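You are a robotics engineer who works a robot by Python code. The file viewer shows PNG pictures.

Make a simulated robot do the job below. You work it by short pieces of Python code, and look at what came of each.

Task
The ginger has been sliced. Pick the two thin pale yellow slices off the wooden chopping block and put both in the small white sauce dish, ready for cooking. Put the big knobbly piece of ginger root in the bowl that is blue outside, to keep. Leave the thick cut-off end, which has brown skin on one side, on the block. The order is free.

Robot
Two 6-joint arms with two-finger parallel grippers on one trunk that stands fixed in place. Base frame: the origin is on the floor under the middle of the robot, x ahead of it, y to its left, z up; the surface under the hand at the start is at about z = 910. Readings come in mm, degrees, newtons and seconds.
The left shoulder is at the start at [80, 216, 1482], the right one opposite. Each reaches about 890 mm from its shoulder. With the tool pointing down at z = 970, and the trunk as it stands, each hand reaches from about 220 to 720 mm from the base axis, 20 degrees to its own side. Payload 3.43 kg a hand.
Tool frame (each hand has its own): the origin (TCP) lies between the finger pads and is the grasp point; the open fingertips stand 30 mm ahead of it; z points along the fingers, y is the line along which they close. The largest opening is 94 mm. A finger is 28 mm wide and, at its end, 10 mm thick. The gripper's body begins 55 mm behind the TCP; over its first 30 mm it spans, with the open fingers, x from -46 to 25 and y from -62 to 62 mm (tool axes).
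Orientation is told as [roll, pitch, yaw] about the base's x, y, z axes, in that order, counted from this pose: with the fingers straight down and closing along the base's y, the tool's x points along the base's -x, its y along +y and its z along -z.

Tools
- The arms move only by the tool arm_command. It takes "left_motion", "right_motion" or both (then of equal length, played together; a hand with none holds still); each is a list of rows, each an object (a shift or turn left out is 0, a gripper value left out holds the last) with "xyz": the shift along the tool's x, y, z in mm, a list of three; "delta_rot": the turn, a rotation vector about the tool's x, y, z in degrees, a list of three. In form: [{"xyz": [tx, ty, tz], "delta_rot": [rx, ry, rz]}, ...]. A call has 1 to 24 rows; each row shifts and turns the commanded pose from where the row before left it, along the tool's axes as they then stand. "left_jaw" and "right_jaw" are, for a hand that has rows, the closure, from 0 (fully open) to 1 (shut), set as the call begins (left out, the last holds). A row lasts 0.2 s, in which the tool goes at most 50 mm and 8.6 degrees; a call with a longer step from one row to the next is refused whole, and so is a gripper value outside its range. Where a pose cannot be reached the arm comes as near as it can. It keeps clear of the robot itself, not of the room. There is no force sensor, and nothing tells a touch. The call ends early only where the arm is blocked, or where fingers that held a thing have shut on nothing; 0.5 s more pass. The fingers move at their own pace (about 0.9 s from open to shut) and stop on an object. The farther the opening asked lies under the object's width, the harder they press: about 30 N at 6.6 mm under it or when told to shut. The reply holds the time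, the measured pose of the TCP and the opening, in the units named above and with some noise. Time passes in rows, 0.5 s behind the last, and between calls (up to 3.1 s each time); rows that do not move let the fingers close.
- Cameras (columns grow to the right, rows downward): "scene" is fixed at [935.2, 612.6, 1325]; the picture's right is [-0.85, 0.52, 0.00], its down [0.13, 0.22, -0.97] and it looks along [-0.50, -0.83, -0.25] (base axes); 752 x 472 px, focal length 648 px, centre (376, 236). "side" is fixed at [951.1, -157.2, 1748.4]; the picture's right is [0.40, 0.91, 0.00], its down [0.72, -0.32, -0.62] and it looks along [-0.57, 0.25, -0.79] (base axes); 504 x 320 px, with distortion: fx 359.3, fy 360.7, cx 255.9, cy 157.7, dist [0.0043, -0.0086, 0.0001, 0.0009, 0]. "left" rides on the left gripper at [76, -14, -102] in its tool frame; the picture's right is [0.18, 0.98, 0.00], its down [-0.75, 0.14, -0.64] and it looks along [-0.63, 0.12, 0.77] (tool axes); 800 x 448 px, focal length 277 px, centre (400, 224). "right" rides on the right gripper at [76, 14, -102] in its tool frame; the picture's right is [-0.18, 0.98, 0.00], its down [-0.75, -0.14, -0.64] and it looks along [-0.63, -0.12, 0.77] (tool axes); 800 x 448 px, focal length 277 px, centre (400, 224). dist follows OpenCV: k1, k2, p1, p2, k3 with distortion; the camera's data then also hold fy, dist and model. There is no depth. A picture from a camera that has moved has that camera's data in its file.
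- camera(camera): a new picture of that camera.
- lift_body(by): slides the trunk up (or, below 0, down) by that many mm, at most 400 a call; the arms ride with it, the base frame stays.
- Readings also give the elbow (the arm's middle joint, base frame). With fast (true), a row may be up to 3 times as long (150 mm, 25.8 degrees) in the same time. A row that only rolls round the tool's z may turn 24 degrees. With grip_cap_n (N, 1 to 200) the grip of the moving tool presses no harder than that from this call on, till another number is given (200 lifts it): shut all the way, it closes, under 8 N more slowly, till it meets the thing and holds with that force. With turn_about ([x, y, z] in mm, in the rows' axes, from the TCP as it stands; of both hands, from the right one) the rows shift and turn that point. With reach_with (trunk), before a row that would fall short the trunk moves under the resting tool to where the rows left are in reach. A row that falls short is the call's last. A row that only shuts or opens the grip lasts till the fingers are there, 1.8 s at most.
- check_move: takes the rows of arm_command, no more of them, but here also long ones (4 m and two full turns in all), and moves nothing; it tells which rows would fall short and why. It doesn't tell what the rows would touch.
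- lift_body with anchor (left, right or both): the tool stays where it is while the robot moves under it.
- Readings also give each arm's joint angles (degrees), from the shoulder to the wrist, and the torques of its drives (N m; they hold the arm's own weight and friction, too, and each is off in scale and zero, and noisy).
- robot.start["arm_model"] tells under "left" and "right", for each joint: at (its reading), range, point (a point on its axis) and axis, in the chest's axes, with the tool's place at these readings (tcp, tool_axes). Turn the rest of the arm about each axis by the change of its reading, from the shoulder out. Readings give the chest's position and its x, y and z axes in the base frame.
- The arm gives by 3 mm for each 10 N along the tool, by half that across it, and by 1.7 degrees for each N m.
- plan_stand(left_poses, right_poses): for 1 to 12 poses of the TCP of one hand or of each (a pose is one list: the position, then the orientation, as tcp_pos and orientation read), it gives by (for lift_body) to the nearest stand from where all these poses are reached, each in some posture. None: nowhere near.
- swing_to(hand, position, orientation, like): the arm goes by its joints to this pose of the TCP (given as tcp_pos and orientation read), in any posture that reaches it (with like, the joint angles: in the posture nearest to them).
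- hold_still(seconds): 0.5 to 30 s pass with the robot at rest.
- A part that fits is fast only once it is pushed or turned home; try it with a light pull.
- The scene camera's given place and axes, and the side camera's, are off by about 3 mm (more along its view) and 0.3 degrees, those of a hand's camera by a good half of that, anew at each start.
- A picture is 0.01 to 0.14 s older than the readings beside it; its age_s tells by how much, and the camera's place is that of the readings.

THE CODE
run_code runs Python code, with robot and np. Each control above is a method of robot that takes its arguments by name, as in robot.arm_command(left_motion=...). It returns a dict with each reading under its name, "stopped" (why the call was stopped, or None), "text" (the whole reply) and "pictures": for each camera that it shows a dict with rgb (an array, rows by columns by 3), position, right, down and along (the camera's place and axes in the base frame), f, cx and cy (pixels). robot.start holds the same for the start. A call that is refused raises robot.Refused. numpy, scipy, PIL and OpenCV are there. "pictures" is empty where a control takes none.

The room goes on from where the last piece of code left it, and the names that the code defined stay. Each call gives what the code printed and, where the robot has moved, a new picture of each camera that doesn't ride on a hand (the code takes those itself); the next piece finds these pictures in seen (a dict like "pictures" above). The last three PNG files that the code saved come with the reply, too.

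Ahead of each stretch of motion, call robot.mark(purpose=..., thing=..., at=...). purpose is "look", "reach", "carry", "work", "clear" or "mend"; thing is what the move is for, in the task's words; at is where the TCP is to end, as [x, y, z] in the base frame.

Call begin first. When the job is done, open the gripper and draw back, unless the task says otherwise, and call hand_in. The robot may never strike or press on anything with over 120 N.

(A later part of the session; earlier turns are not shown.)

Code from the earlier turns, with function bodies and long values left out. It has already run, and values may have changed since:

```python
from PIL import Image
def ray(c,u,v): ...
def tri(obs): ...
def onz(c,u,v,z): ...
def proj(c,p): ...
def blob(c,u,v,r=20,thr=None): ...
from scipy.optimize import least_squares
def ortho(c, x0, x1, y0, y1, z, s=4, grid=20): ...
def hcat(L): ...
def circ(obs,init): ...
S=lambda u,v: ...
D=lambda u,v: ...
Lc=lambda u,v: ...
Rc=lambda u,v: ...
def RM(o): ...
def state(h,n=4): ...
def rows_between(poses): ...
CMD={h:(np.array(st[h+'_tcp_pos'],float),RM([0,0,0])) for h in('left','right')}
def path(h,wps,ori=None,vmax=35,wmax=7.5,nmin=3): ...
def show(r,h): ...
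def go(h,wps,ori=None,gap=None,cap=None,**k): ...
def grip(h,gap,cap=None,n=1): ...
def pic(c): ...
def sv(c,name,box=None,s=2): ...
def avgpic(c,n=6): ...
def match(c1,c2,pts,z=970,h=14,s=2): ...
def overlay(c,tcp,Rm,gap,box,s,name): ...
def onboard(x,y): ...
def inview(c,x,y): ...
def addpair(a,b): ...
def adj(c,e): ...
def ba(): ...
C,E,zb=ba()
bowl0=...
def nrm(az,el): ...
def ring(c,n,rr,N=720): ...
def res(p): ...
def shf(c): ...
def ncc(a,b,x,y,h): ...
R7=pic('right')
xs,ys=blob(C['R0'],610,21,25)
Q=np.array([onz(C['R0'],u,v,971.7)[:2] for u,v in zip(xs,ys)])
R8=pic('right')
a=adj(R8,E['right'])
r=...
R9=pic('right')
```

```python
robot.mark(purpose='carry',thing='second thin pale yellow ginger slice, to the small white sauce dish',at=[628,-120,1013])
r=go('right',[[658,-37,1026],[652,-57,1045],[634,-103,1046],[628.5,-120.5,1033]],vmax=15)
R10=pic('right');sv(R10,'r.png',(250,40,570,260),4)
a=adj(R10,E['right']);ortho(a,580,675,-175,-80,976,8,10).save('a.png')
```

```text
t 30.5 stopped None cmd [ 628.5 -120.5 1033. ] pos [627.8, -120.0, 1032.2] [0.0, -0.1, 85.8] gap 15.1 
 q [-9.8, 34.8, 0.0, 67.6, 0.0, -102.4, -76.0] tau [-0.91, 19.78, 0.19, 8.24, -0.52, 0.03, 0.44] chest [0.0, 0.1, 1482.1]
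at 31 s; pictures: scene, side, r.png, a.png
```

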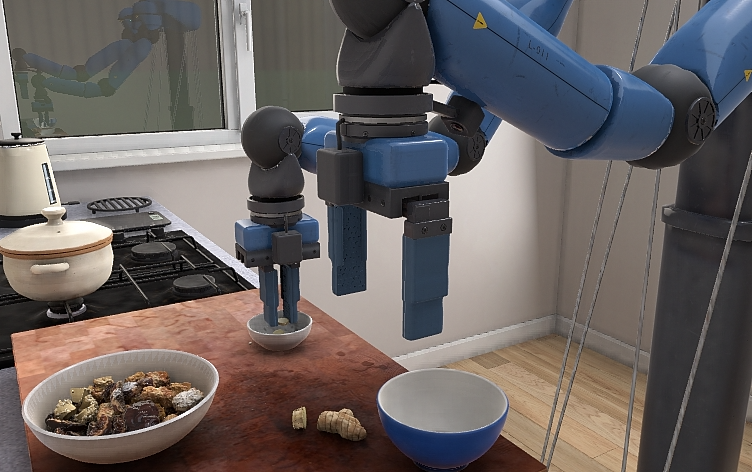

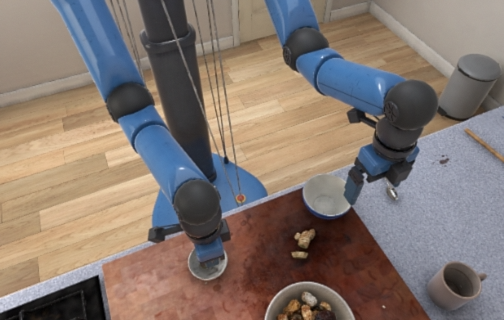

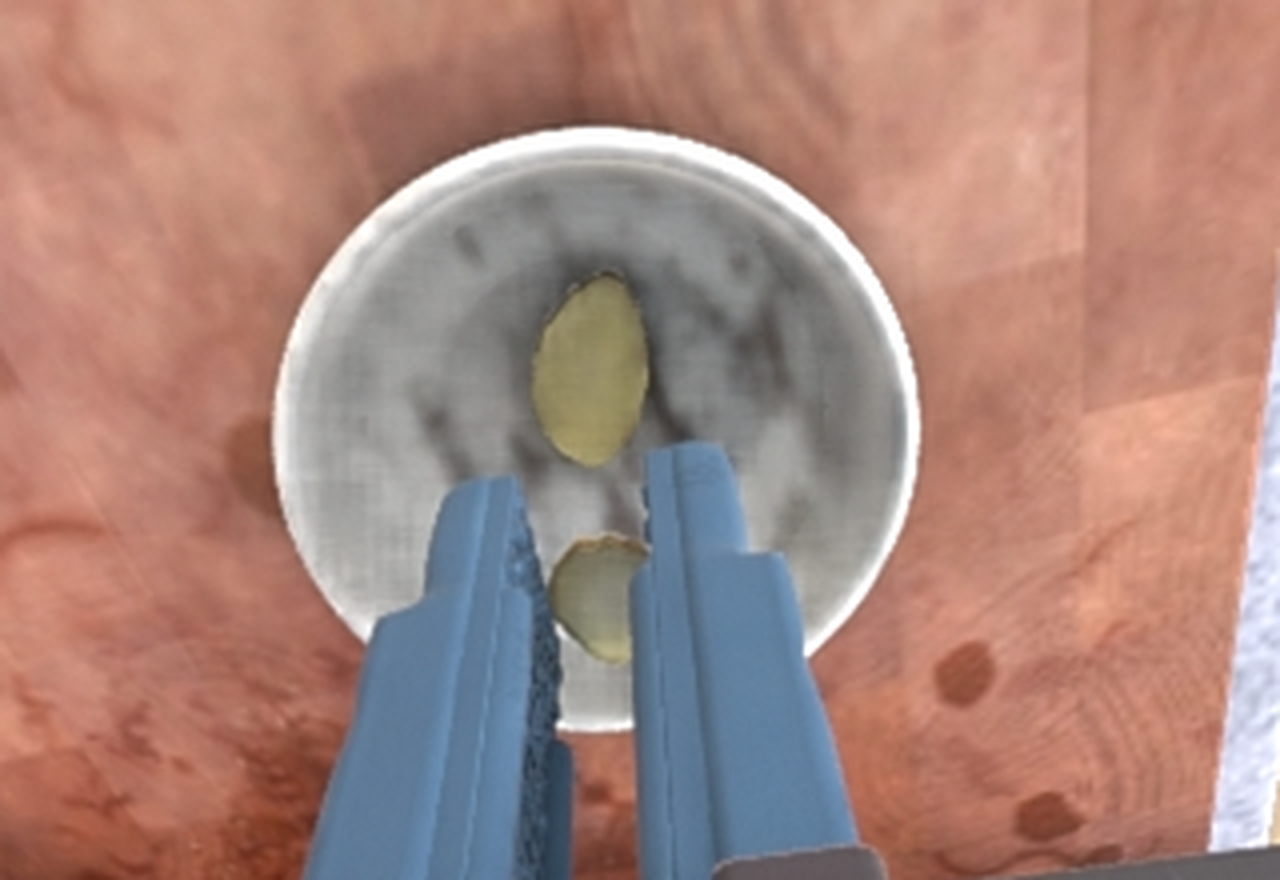

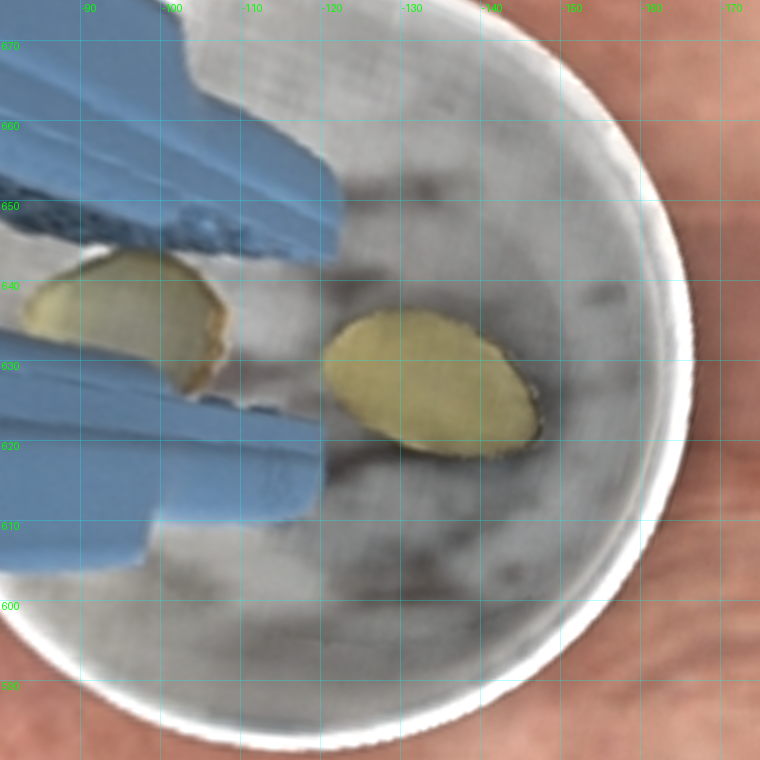

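```python
r=go('right',[[627.5,-120,1013.5]],vmax=8)
robot.mark(purpose='clear',thing='second thin pale yellow ginger slice',at=[627,-120,1013])
r=grip('right',22)
R11=pic('right');sv(R11,'r.png',(250,60,570,300),4)
hcat([ortho(c,620,720,40,140,980,5,10) for c in [C['L0'],C['D'],adj(seen['side'],E['side'])]]).save('a.png')
```

```text
t 31.8 stopped None cmd [ 627.5 -120.  1013.5] pos [628.0, -118.5, 1014.2] [0.0, 0.0, 85.8] gap 15.1 
 q [-10.0, 34.5, 0.0, 64.7, 0.0, -99.2, -75.8] tau [-0.77, 20.23, 0.13, 7.9, -0.5, 0.16, 0.42] chest [0.0, 0.1, 1482.1]
t 32.5 stopped None cmd [ 627.5 -120.  1013.5] pos [627.0, -118.6, 1014.4] [0.0, 0.0, 85.8] gap 22.0 
 q [-10.0, 34.6, 0.0, 64.7, 0.0, -99.3, -75.8] tau [-0.94, 19.66, 0.12, 8.04, -0.49, 0.13, 0.45] chest [0.0, 0.1, 1482.1]
at 33 s; pictures: scene, side, r.png, a.png
```

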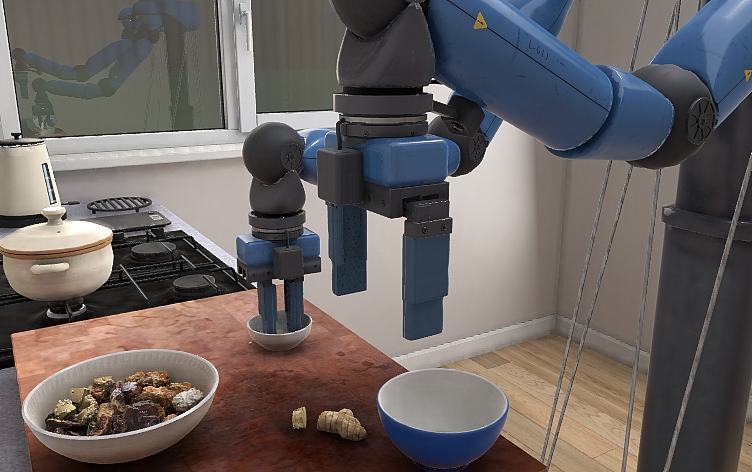

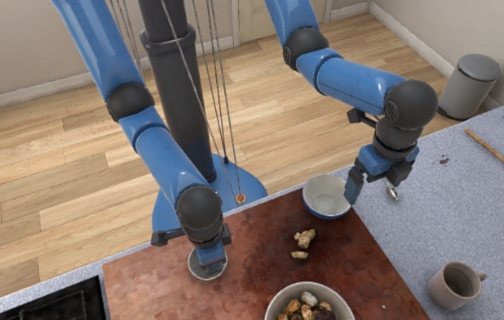

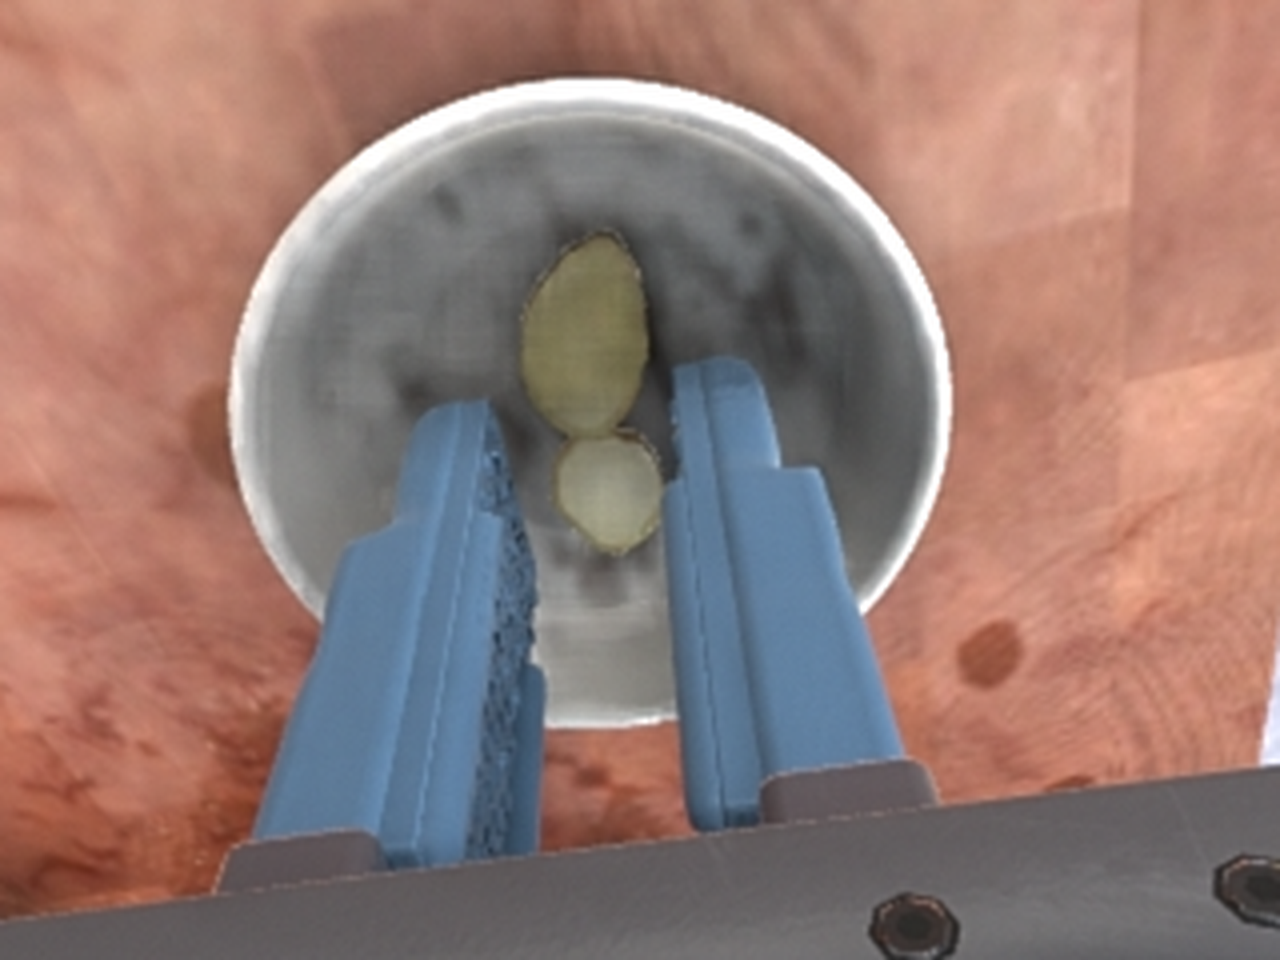

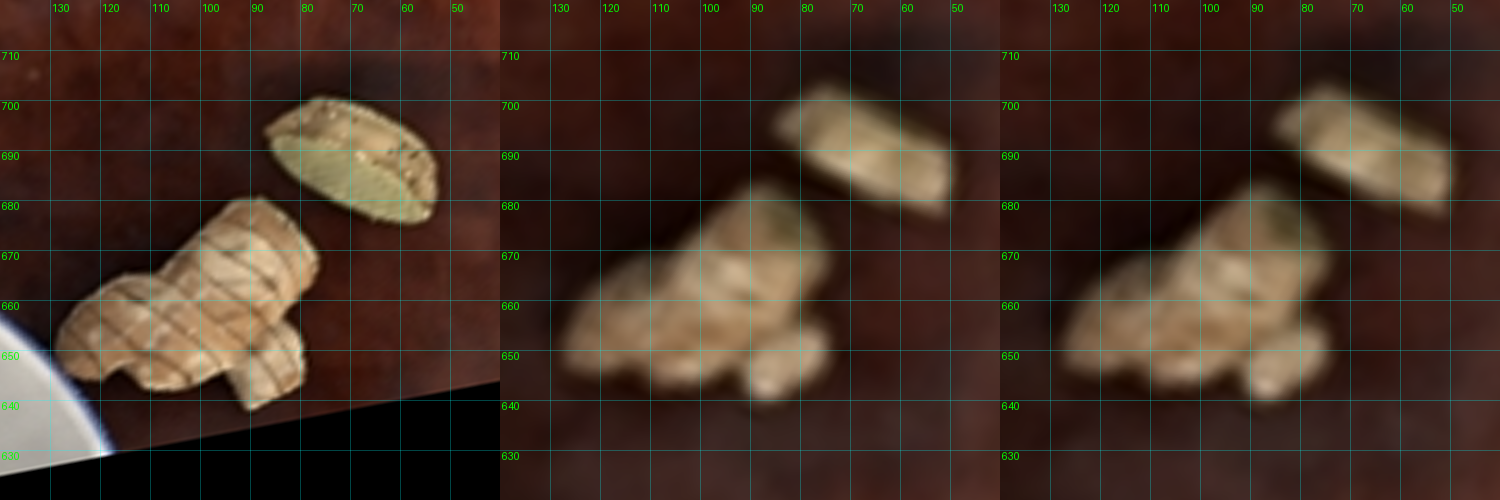

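```python
robot.mark(purpose='clear',thing='small white sauce dish',at=[650,-190,1110])
r=go('right',[[627.5,-121,1058]],vmax=20)
r=go('right',[[650,-190,1110]],gap=94,vmax=30)
CMD['left']=(np.array(r['left_tcp_pos'],float),RM([0,0,0]))
robot.mark(purpose='reach',thing='big knobbly piece of ginger root',at=[657,95,1002])
r=go('left',[[664,125,1095],[657,95,1040]],[0,0,-60],gap=58,vmax=30)
L3=pic('left');sv(L3,'l.png',(250,40,570,260),4)
a=adj(L3,E['left']);ortho(a,610,720,35,145,980,8,10).save('a.png')
```

```text
t 33.6 stopped None cmd [ 627.5 -121.  1058. ] pos [627.2, -119.6, 1058.1] [-0.1, 0.0, 85.8] gap 22.0 
 q [-9.9, 35.3, 0.0, 71.4, 0.0, -106.6, -75.9] tau [-1.27, 20.0, 0.27, 7.67, -0.5, 0.08, 0.46] chest [-0.1, 0.1, 1482.1]
t 35.2 stopped None cmd [ 650. -190. 1110.] pos [648.5, -190.0, 1110.1] [0.0, -0.1, 85.9] gap 93.3 
 q [-2.6, 40.2, 0.0, 72.1, 0.1, -112.3, -83.2] tau [-1.0, 20.93, 0.26, 7.99, -0.58, 0.09, 0.47] chest [0.0, 0.2, 1482.1]
t 37.9 stopped None cmd [ 657.   95. 1040.] pos [658.1, 96.0, 1040.0] [0.0, 0.1, -60.1] gap 58.2 
 q [-11.7, 42.0, 0.0, 56.0, -0.1, -98.1, -48.4] tau [-0.08, 23.77, 0.54, 10.06, -0.04, -0.01, 0.04] chest [-0.2, 0.2, 1482.1]
at 38 s; pictures: scene, side, l.png, a.png
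```

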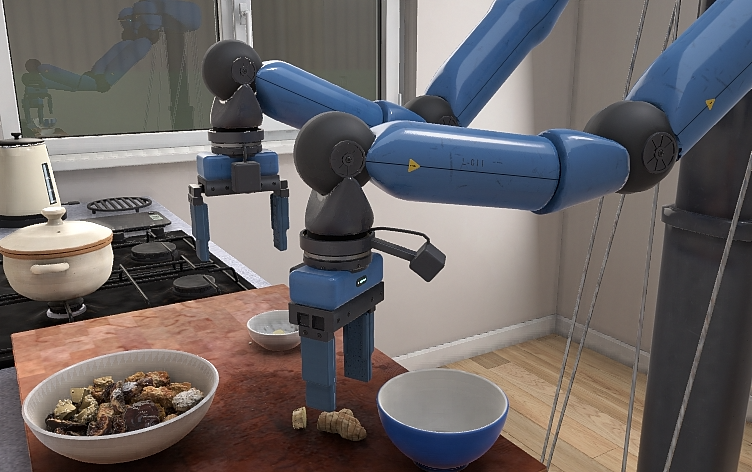

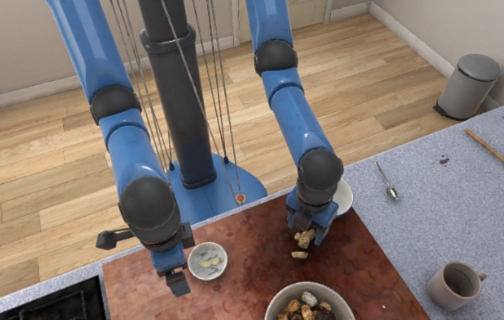

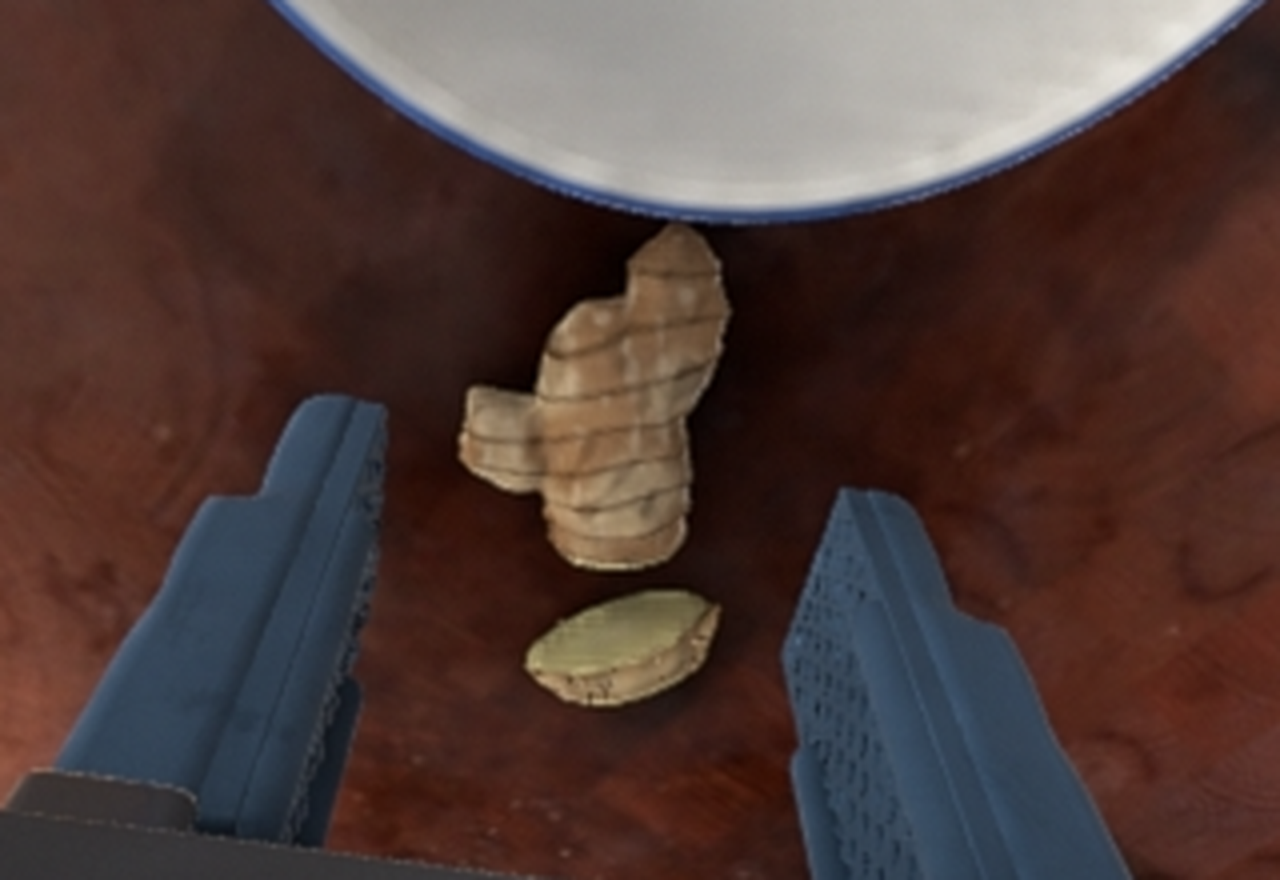

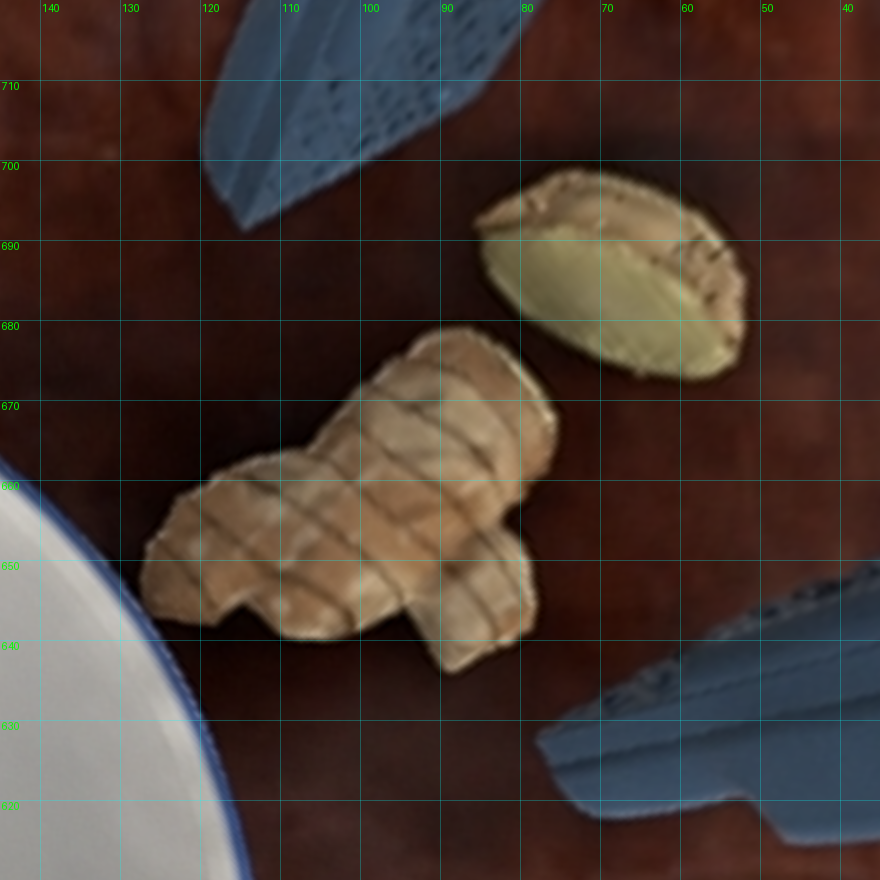

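```python
robot.mark(purpose='reach',thing='big knobbly piece of ginger root',at=[654.5,95,1002])
r=go('left',[[654.2,94.5,1002]],vmax=10)
if abs(r['left_tcp_pos'][2]-1002)<2 and np.hypot(r['left_tcp_pos'][0]-654.7,r['left_tcp_pos'][1]-95)<3:
    r=grip('left',0,cap=14)
L4=pic('left');sv(L4,'l.png',(250,40,570,260),4)
```

```text
t 39.6 stopped None cmd [ 654.2   94.5 1002. ] pos [655.3, 95.3, 1001.5] [0.0, 0.1, -60.0] gap 58.2 
 q [-11.9, 41.9, 0.0, 49.4, -0.1, -91.3, -48.1] tau [-0.1, 23.78, 0.42, 10.8, -0.03, 0.3, -0.12] chest [0.0, 0.1, 1482.1]
t 41.7 stopped None cmd [ 654.2   94.5 1002. ] pos [655.2, 94.4, 1000.0] [-0.1, 0.2, -60.0] gap 37.8 
 q [-11.9, 41.8, 0.0, 49.5, -0.1, -91.5, -48.0] tau [-0.04, 23.72, 0.84, 9.53, -0.05, 0.21, -0.03] chest [0.5, -0.4, 1481.4]
at 42 s; pictures: scene, side, l.png
```

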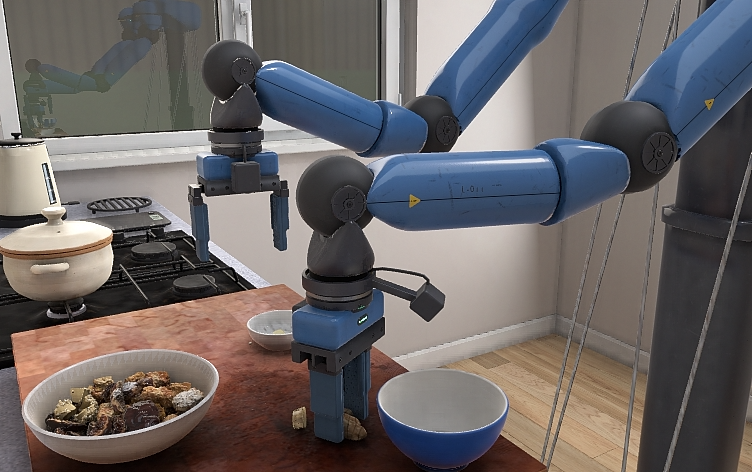

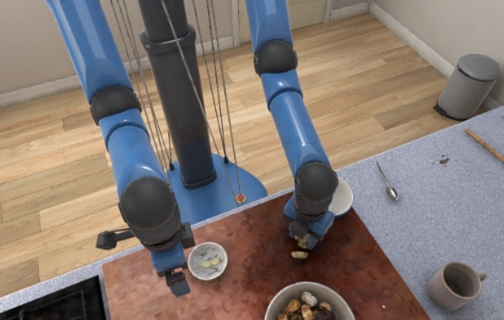

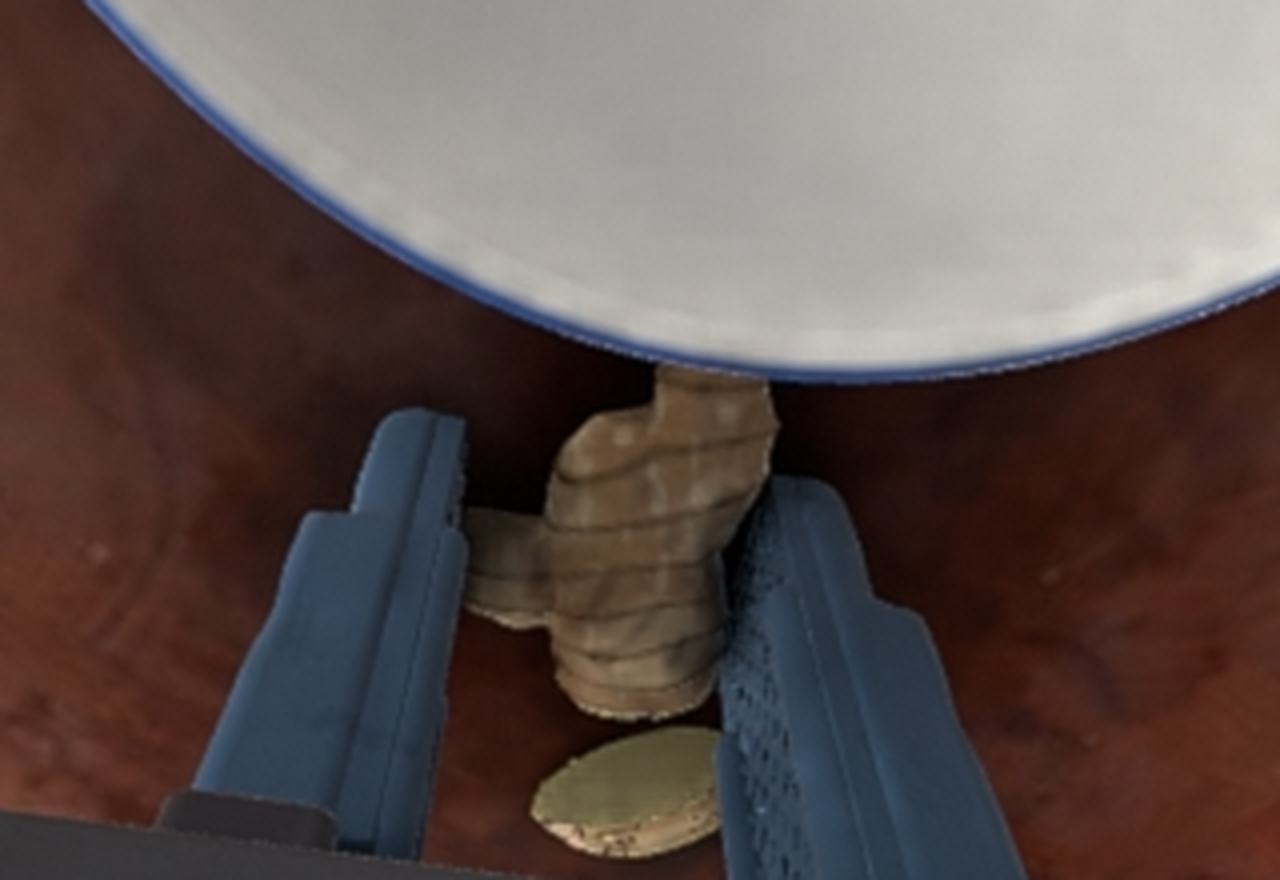

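```python
robot.mark(purpose='carry',thing='big knobbly piece of ginger root, to the bowl that is blue outside',at=[601,184,1021])
r=go('left',[[654,95,1055],[647,107,1077],[616,160,1078],[601.5,183.5,1066]],vmax=20)
L5=pic('left');sv(L5,'l.png',(230,20,590,290),4)
b=bowl0[0]
for u,v in[(790,650),(810,715),(840,770),(880,825),(920,865),(965,900),(1440,670),(1415,735),(1385,785),(1345,835),(1300,880),(1255,908)]:
    zs=np.arange(969,1030,6.);print((u,v),[round(float(np.linalg.norm(onz(*S(u,v),z)[:2]-b[:2])),0) for z in zs])
print(zs)
```

```text
t 44.6 stopped None cmd [ 601.5  183.5 1066. ] pos [602.1, 183.0, 1065.7] [-0.1, 0.2, -60.0] gap 37.8 
 q [-3.5, 30.2, 0.0, 81.7, -0.1, -112.1, -56.5] tau [-0.79, 20.86, 0.64, 9.77, -0.02, 0.15, -0.02] chest [0.4, -0.2, 1481.4]
(790, 650) [102.0, 93.0, 85.0, 78.0, 72.0, 66.0, 62.0, 59.0, 58.0, 59.0, 62.0]
(810, 715) [79.0, 72.0, 66.0, 61.0, 57.0, 55.0, 55.0, 56.0, 59.0, 64.0, 70.0]
(840, 770) [61.0, 56.0, 52.0, 50.0, 49.0, 51.0, 54.0, 58.0, 64.0, 71.0, 78.0]
(880, 825) [45.0, 42.0, 42.0, 43.0, 46.0, 51.0, 57.0, 64.0, 71.0, 79.0, 87.0]
(920, 865) [34.0, 35.0, 37.0, 42.0, 48.0, 54.0, 62.0, 70.0, 78.0, 86.0, 94.0]
(965, 900) [27.0, 31.0, 36.0, 43.0, 51.0, 58.0, 67.0, 75.0, 83.0, 92.0, 101.0]
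(1440, 670) [108.0, 100.0, 91.0, 84.0, 77.0, 70.0, 65.0, 62.0, 60.0, 59.0, 61.0]
(1415, 735) [84.0, 77.0, 70.0, 65.0, 60.0, 57.0, 56.0, 56.0, 58.0, 62.0, 67.0]
(1385, 785) [67.0, 61.0, 56.0, 53.0, 51.0, 51.0, 53.0, 57.0, 62.0, 68.0, 74.0]
(1345, 835) [50.0, 46.0, 44.0, 44.0, 46.0, 50.0, 55.0, 61.0, 68.0, 76.0, 83.0]
(1300, 880) [37.0, 36.0, 38.0, 42.0, 47.0, 53.0, 61.0, 68.0, 76.0, 84.0, 93.0]
(1255, 908) [29.0, 31.0, 36.0, 42.0, 49.0, 57.0, 65.0, 73.0, 81.0, 90.0, 98.0]
[ 969.  975.  981.  987.  993.  999. 1005. 1011. 1017. 1023. 1029.]
at 45 s; pictures: scene, side, l.png
```

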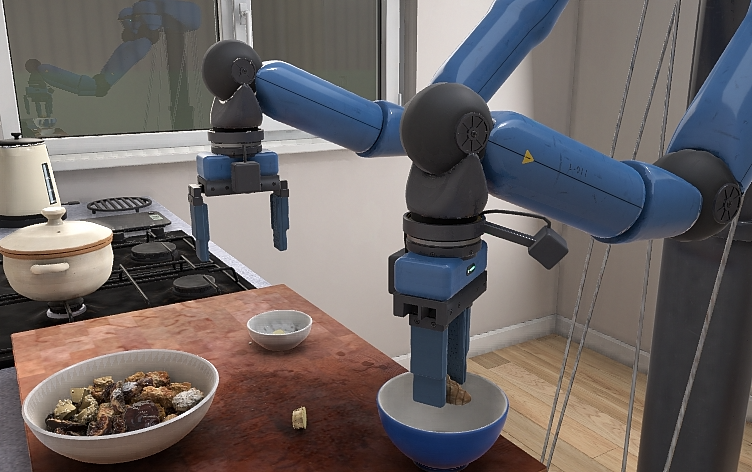

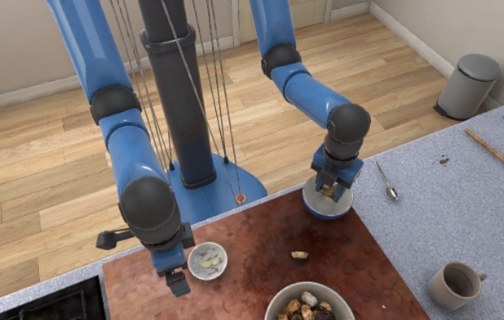

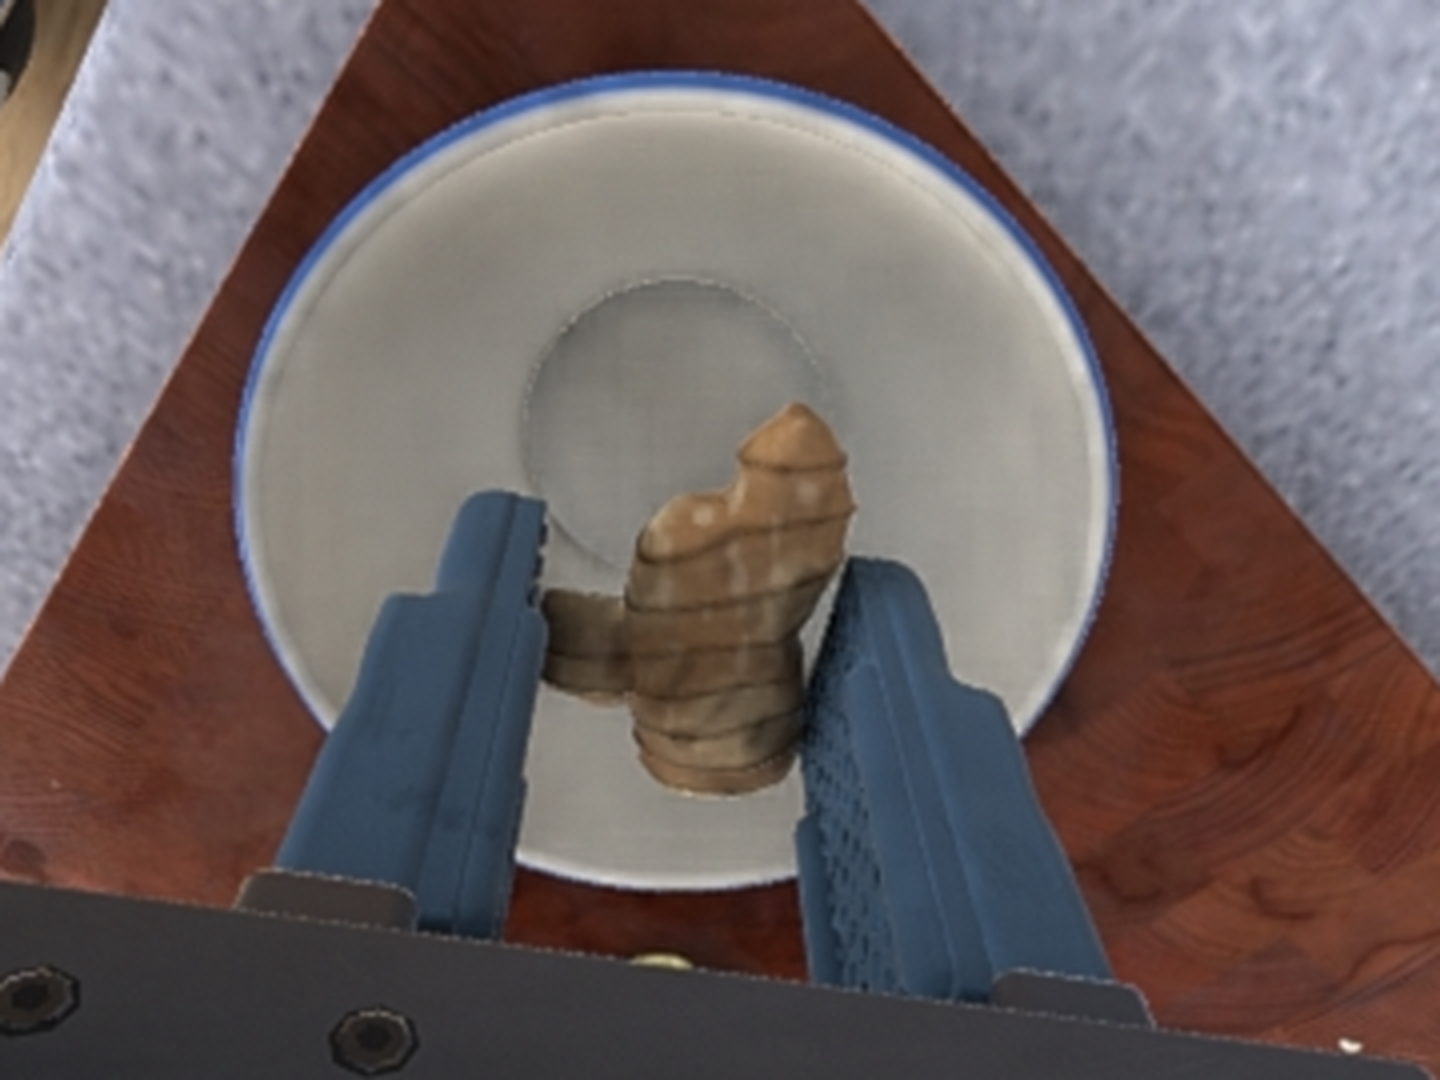

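```python
a=adj(L5,E['left'])
Q=np.array([onz(a,230+u/4,20+v/4,1029)[:2] for u,v in[(235,480),(1117,490),(680,70),(690,890),(340,212),(1010,212),(310,715),(1045,715)]])
s=least_squares(lambda p:np.linalg.norm(Q-p[:2],axis=1)-p[2],[601,185,59]);print(s.x)
c=(s.x[:2]+b[:2])/2
r=go('left',[[c[0]-.5,c[1],1019]],vmax=10)
robot.mark(purpose='clear',thing='big knobbly piece of ginger root',at=[float(c[0]),float(c[1]),1019])
r=grip('left',46)
L6=pic('left');sv(L6,'l.png',(230,20,590,290),4)
```

```text
[600.01296322 183.23770482  60.09103405]
t 46.5 stopped None cmd [ 599.9  184.1 1019. ] pos [600.8, 184.0, 1019.0] [-0.1, 0.2, -60.0] gap 37.8 
 q [-3.5, 28.4, 0.0, 75.9, -0.1, -104.6, -56.5] tau [-0.1, 20.05, 0.64, 10.27, -0.08, 0.23, 0.05] chest [0.4, -0.3, 1481.4]
t 47.5 stopped None cmd [ 599.9  184.1 1019. ] pos [601.0, 184.2, 1019.5] [-0.1, 0.2, -60.0] gap 45.7 
 q [-3.5, 28.5, 0.0, 75.9, -0.1, -104.7, -56.5] tau [-0.35, 20.04, 0.6, 10.08, 0.09, 0.33, 0.05] chest [0.4, -0.3, 1481.4]
at 48 s; pictures: scene, side, l.png
```

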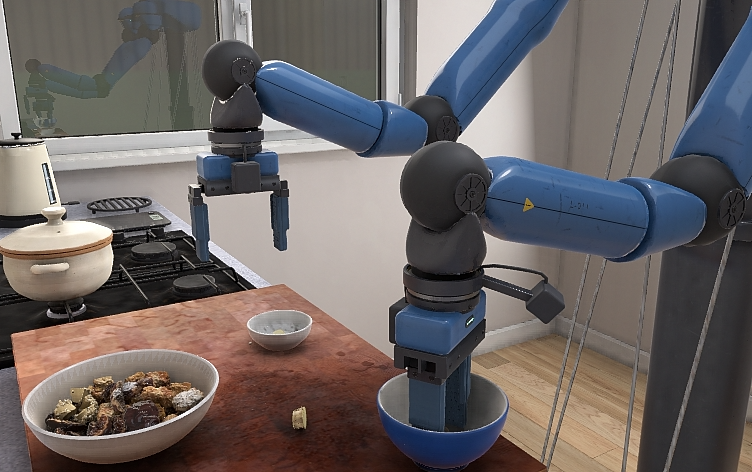

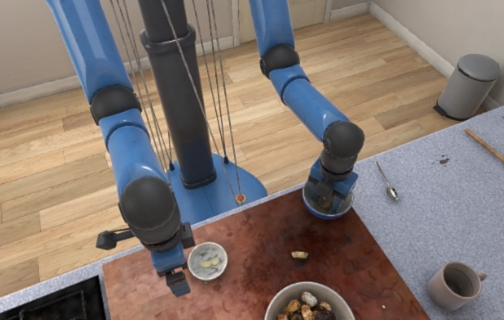

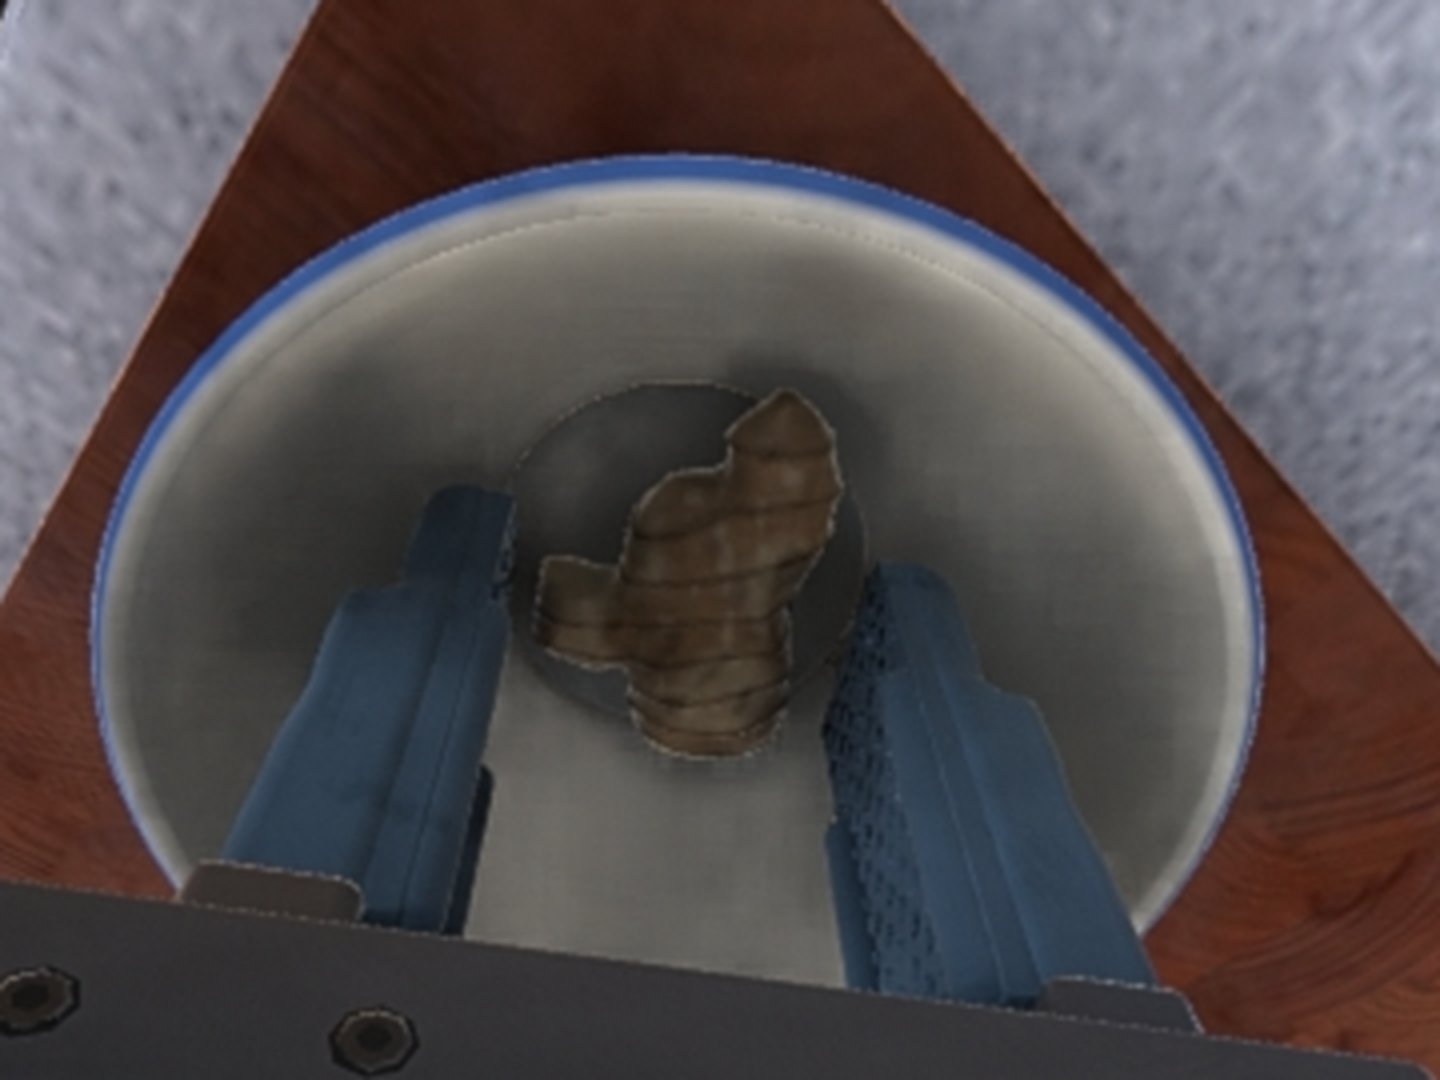

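```python
robot.mark(purpose='clear',thing='bowl that is blue outside',at=[670,215,1135])
r=go('left',[[601,184.5,1076]],vmax=25)
r=go('left',[[670,215,1135]],gap=94,vmax=30)
Df=avgpic('side',3);Sf=pic('scene');Lf=pic('left');Rf=pic('right')
sv(Df,'a.png',(160,160,400,320),6);sv(Sf,'s.png',(220,280,540,472),4)
hcat([Image.fromarray(Lf['rgb']),Image.fromarray(Rf['rgb'])]).save('l.png')
```

```text
t 48.6 stopped None cmd [ 601.   184.5 1076. ] pos [601.5, 184.4, 1075.4] [-0.1, 0.2, -60.0] gap 45.8 
 q [-3.5, 30.6, 0.0, 82.9, -0.1, -113.6, -56.5] tau [0.34, 20.71, 0.66, 9.51, 0.0, 0.26, 0.03] chest [0.3, -0.3, 1481.4]
t 50.2 stopped None cmd [ 670.  215. 1135.] pos [670.9, 216.0, 1135.9] [-0.1, -0.1, -59.9] gap 94.2 
 q [0.1, 45.3, 0.0, 67.4, 0.1, -112.7, -60.0] tau [-1.1, 23.42, 0.65, 9.77, -0.08, 0.22, -0.06] chest [0.3, -0.2, 1481.4]
[0.00000000e+00 0.00000000e+00 2.27373675e-13]
at 50 s; pictures: scene, side, a.png, s.png, l.png
```

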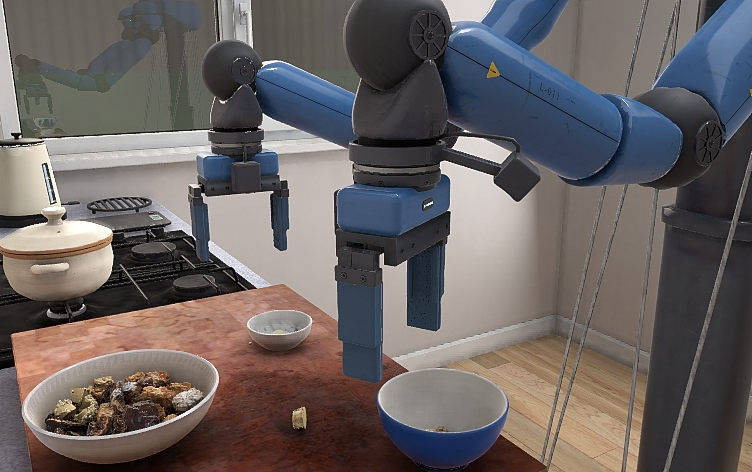

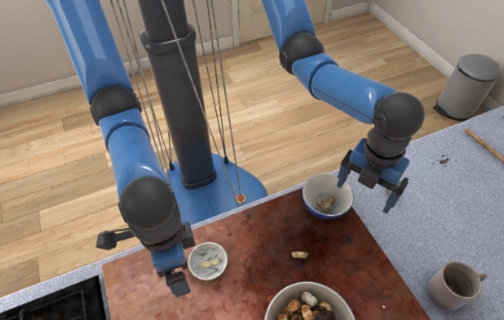

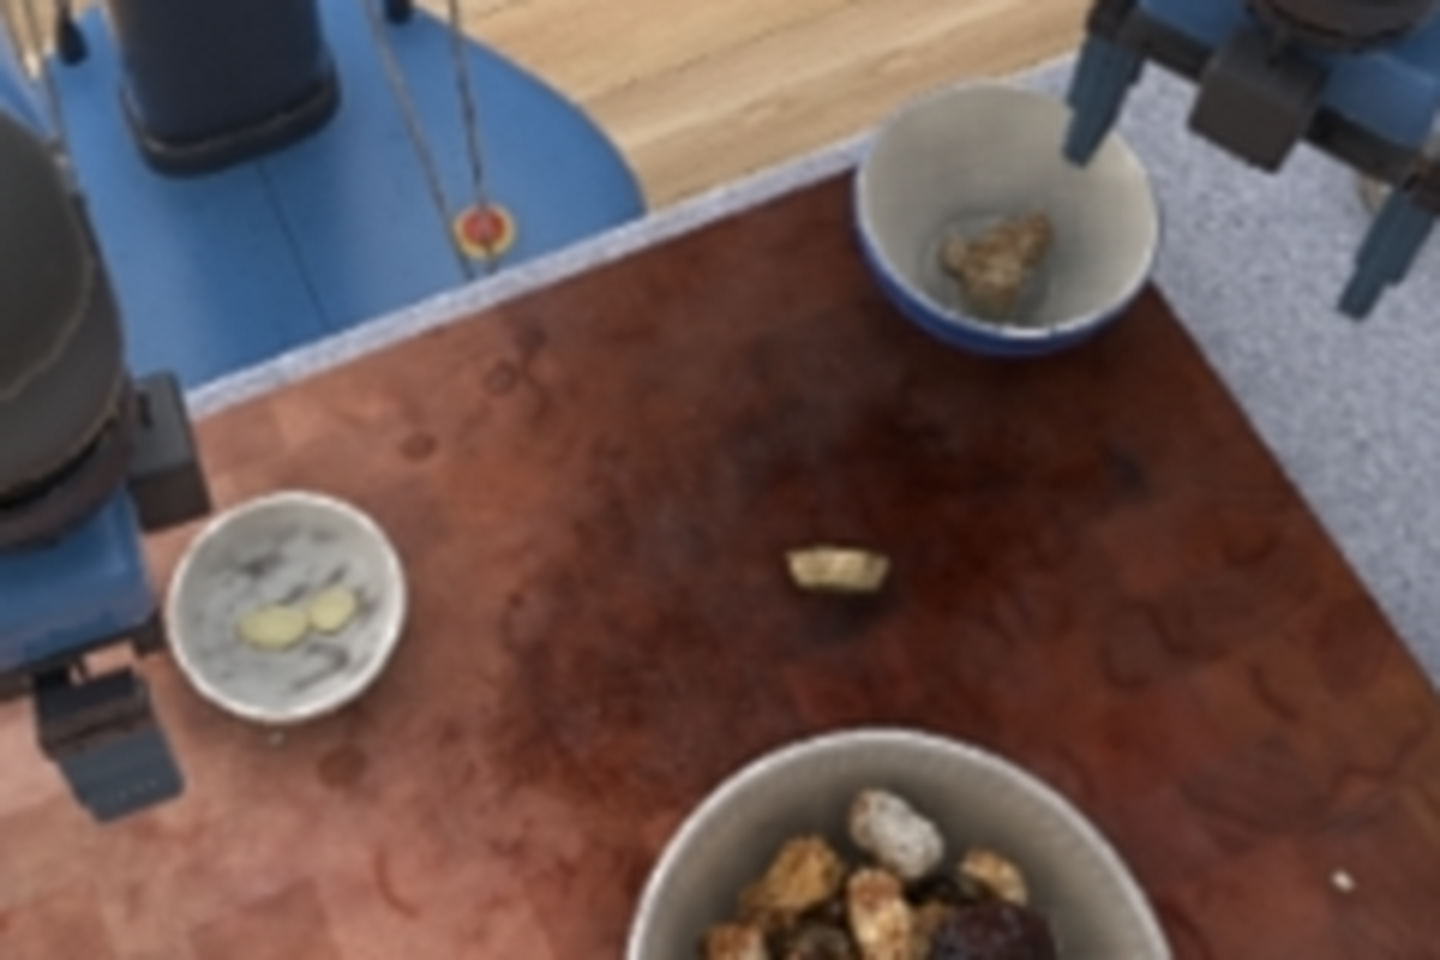

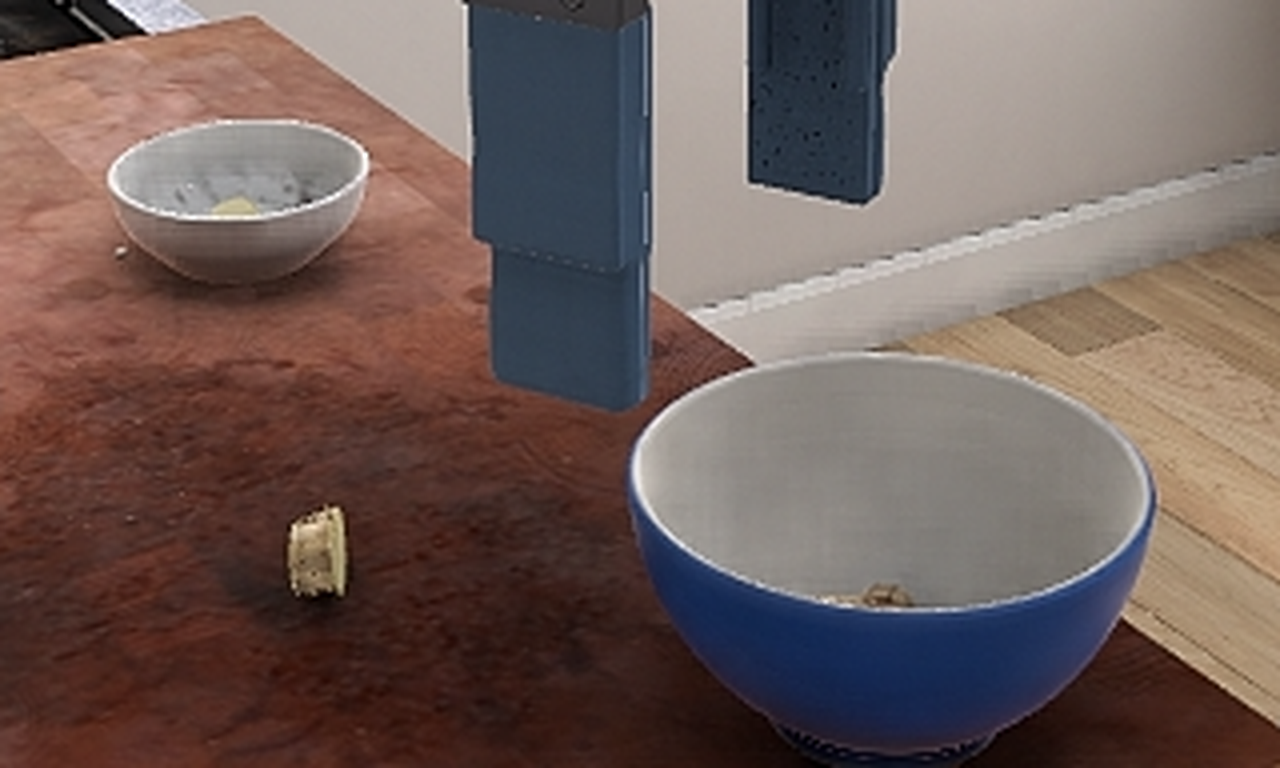

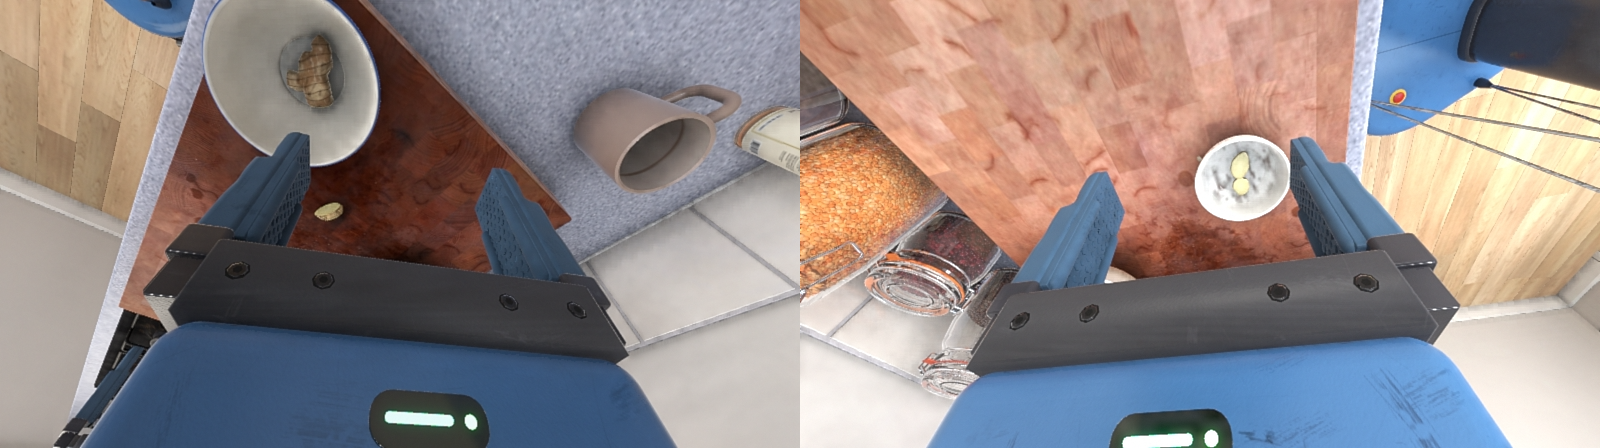

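Request:
hand_in()

```text
Handed in.
```

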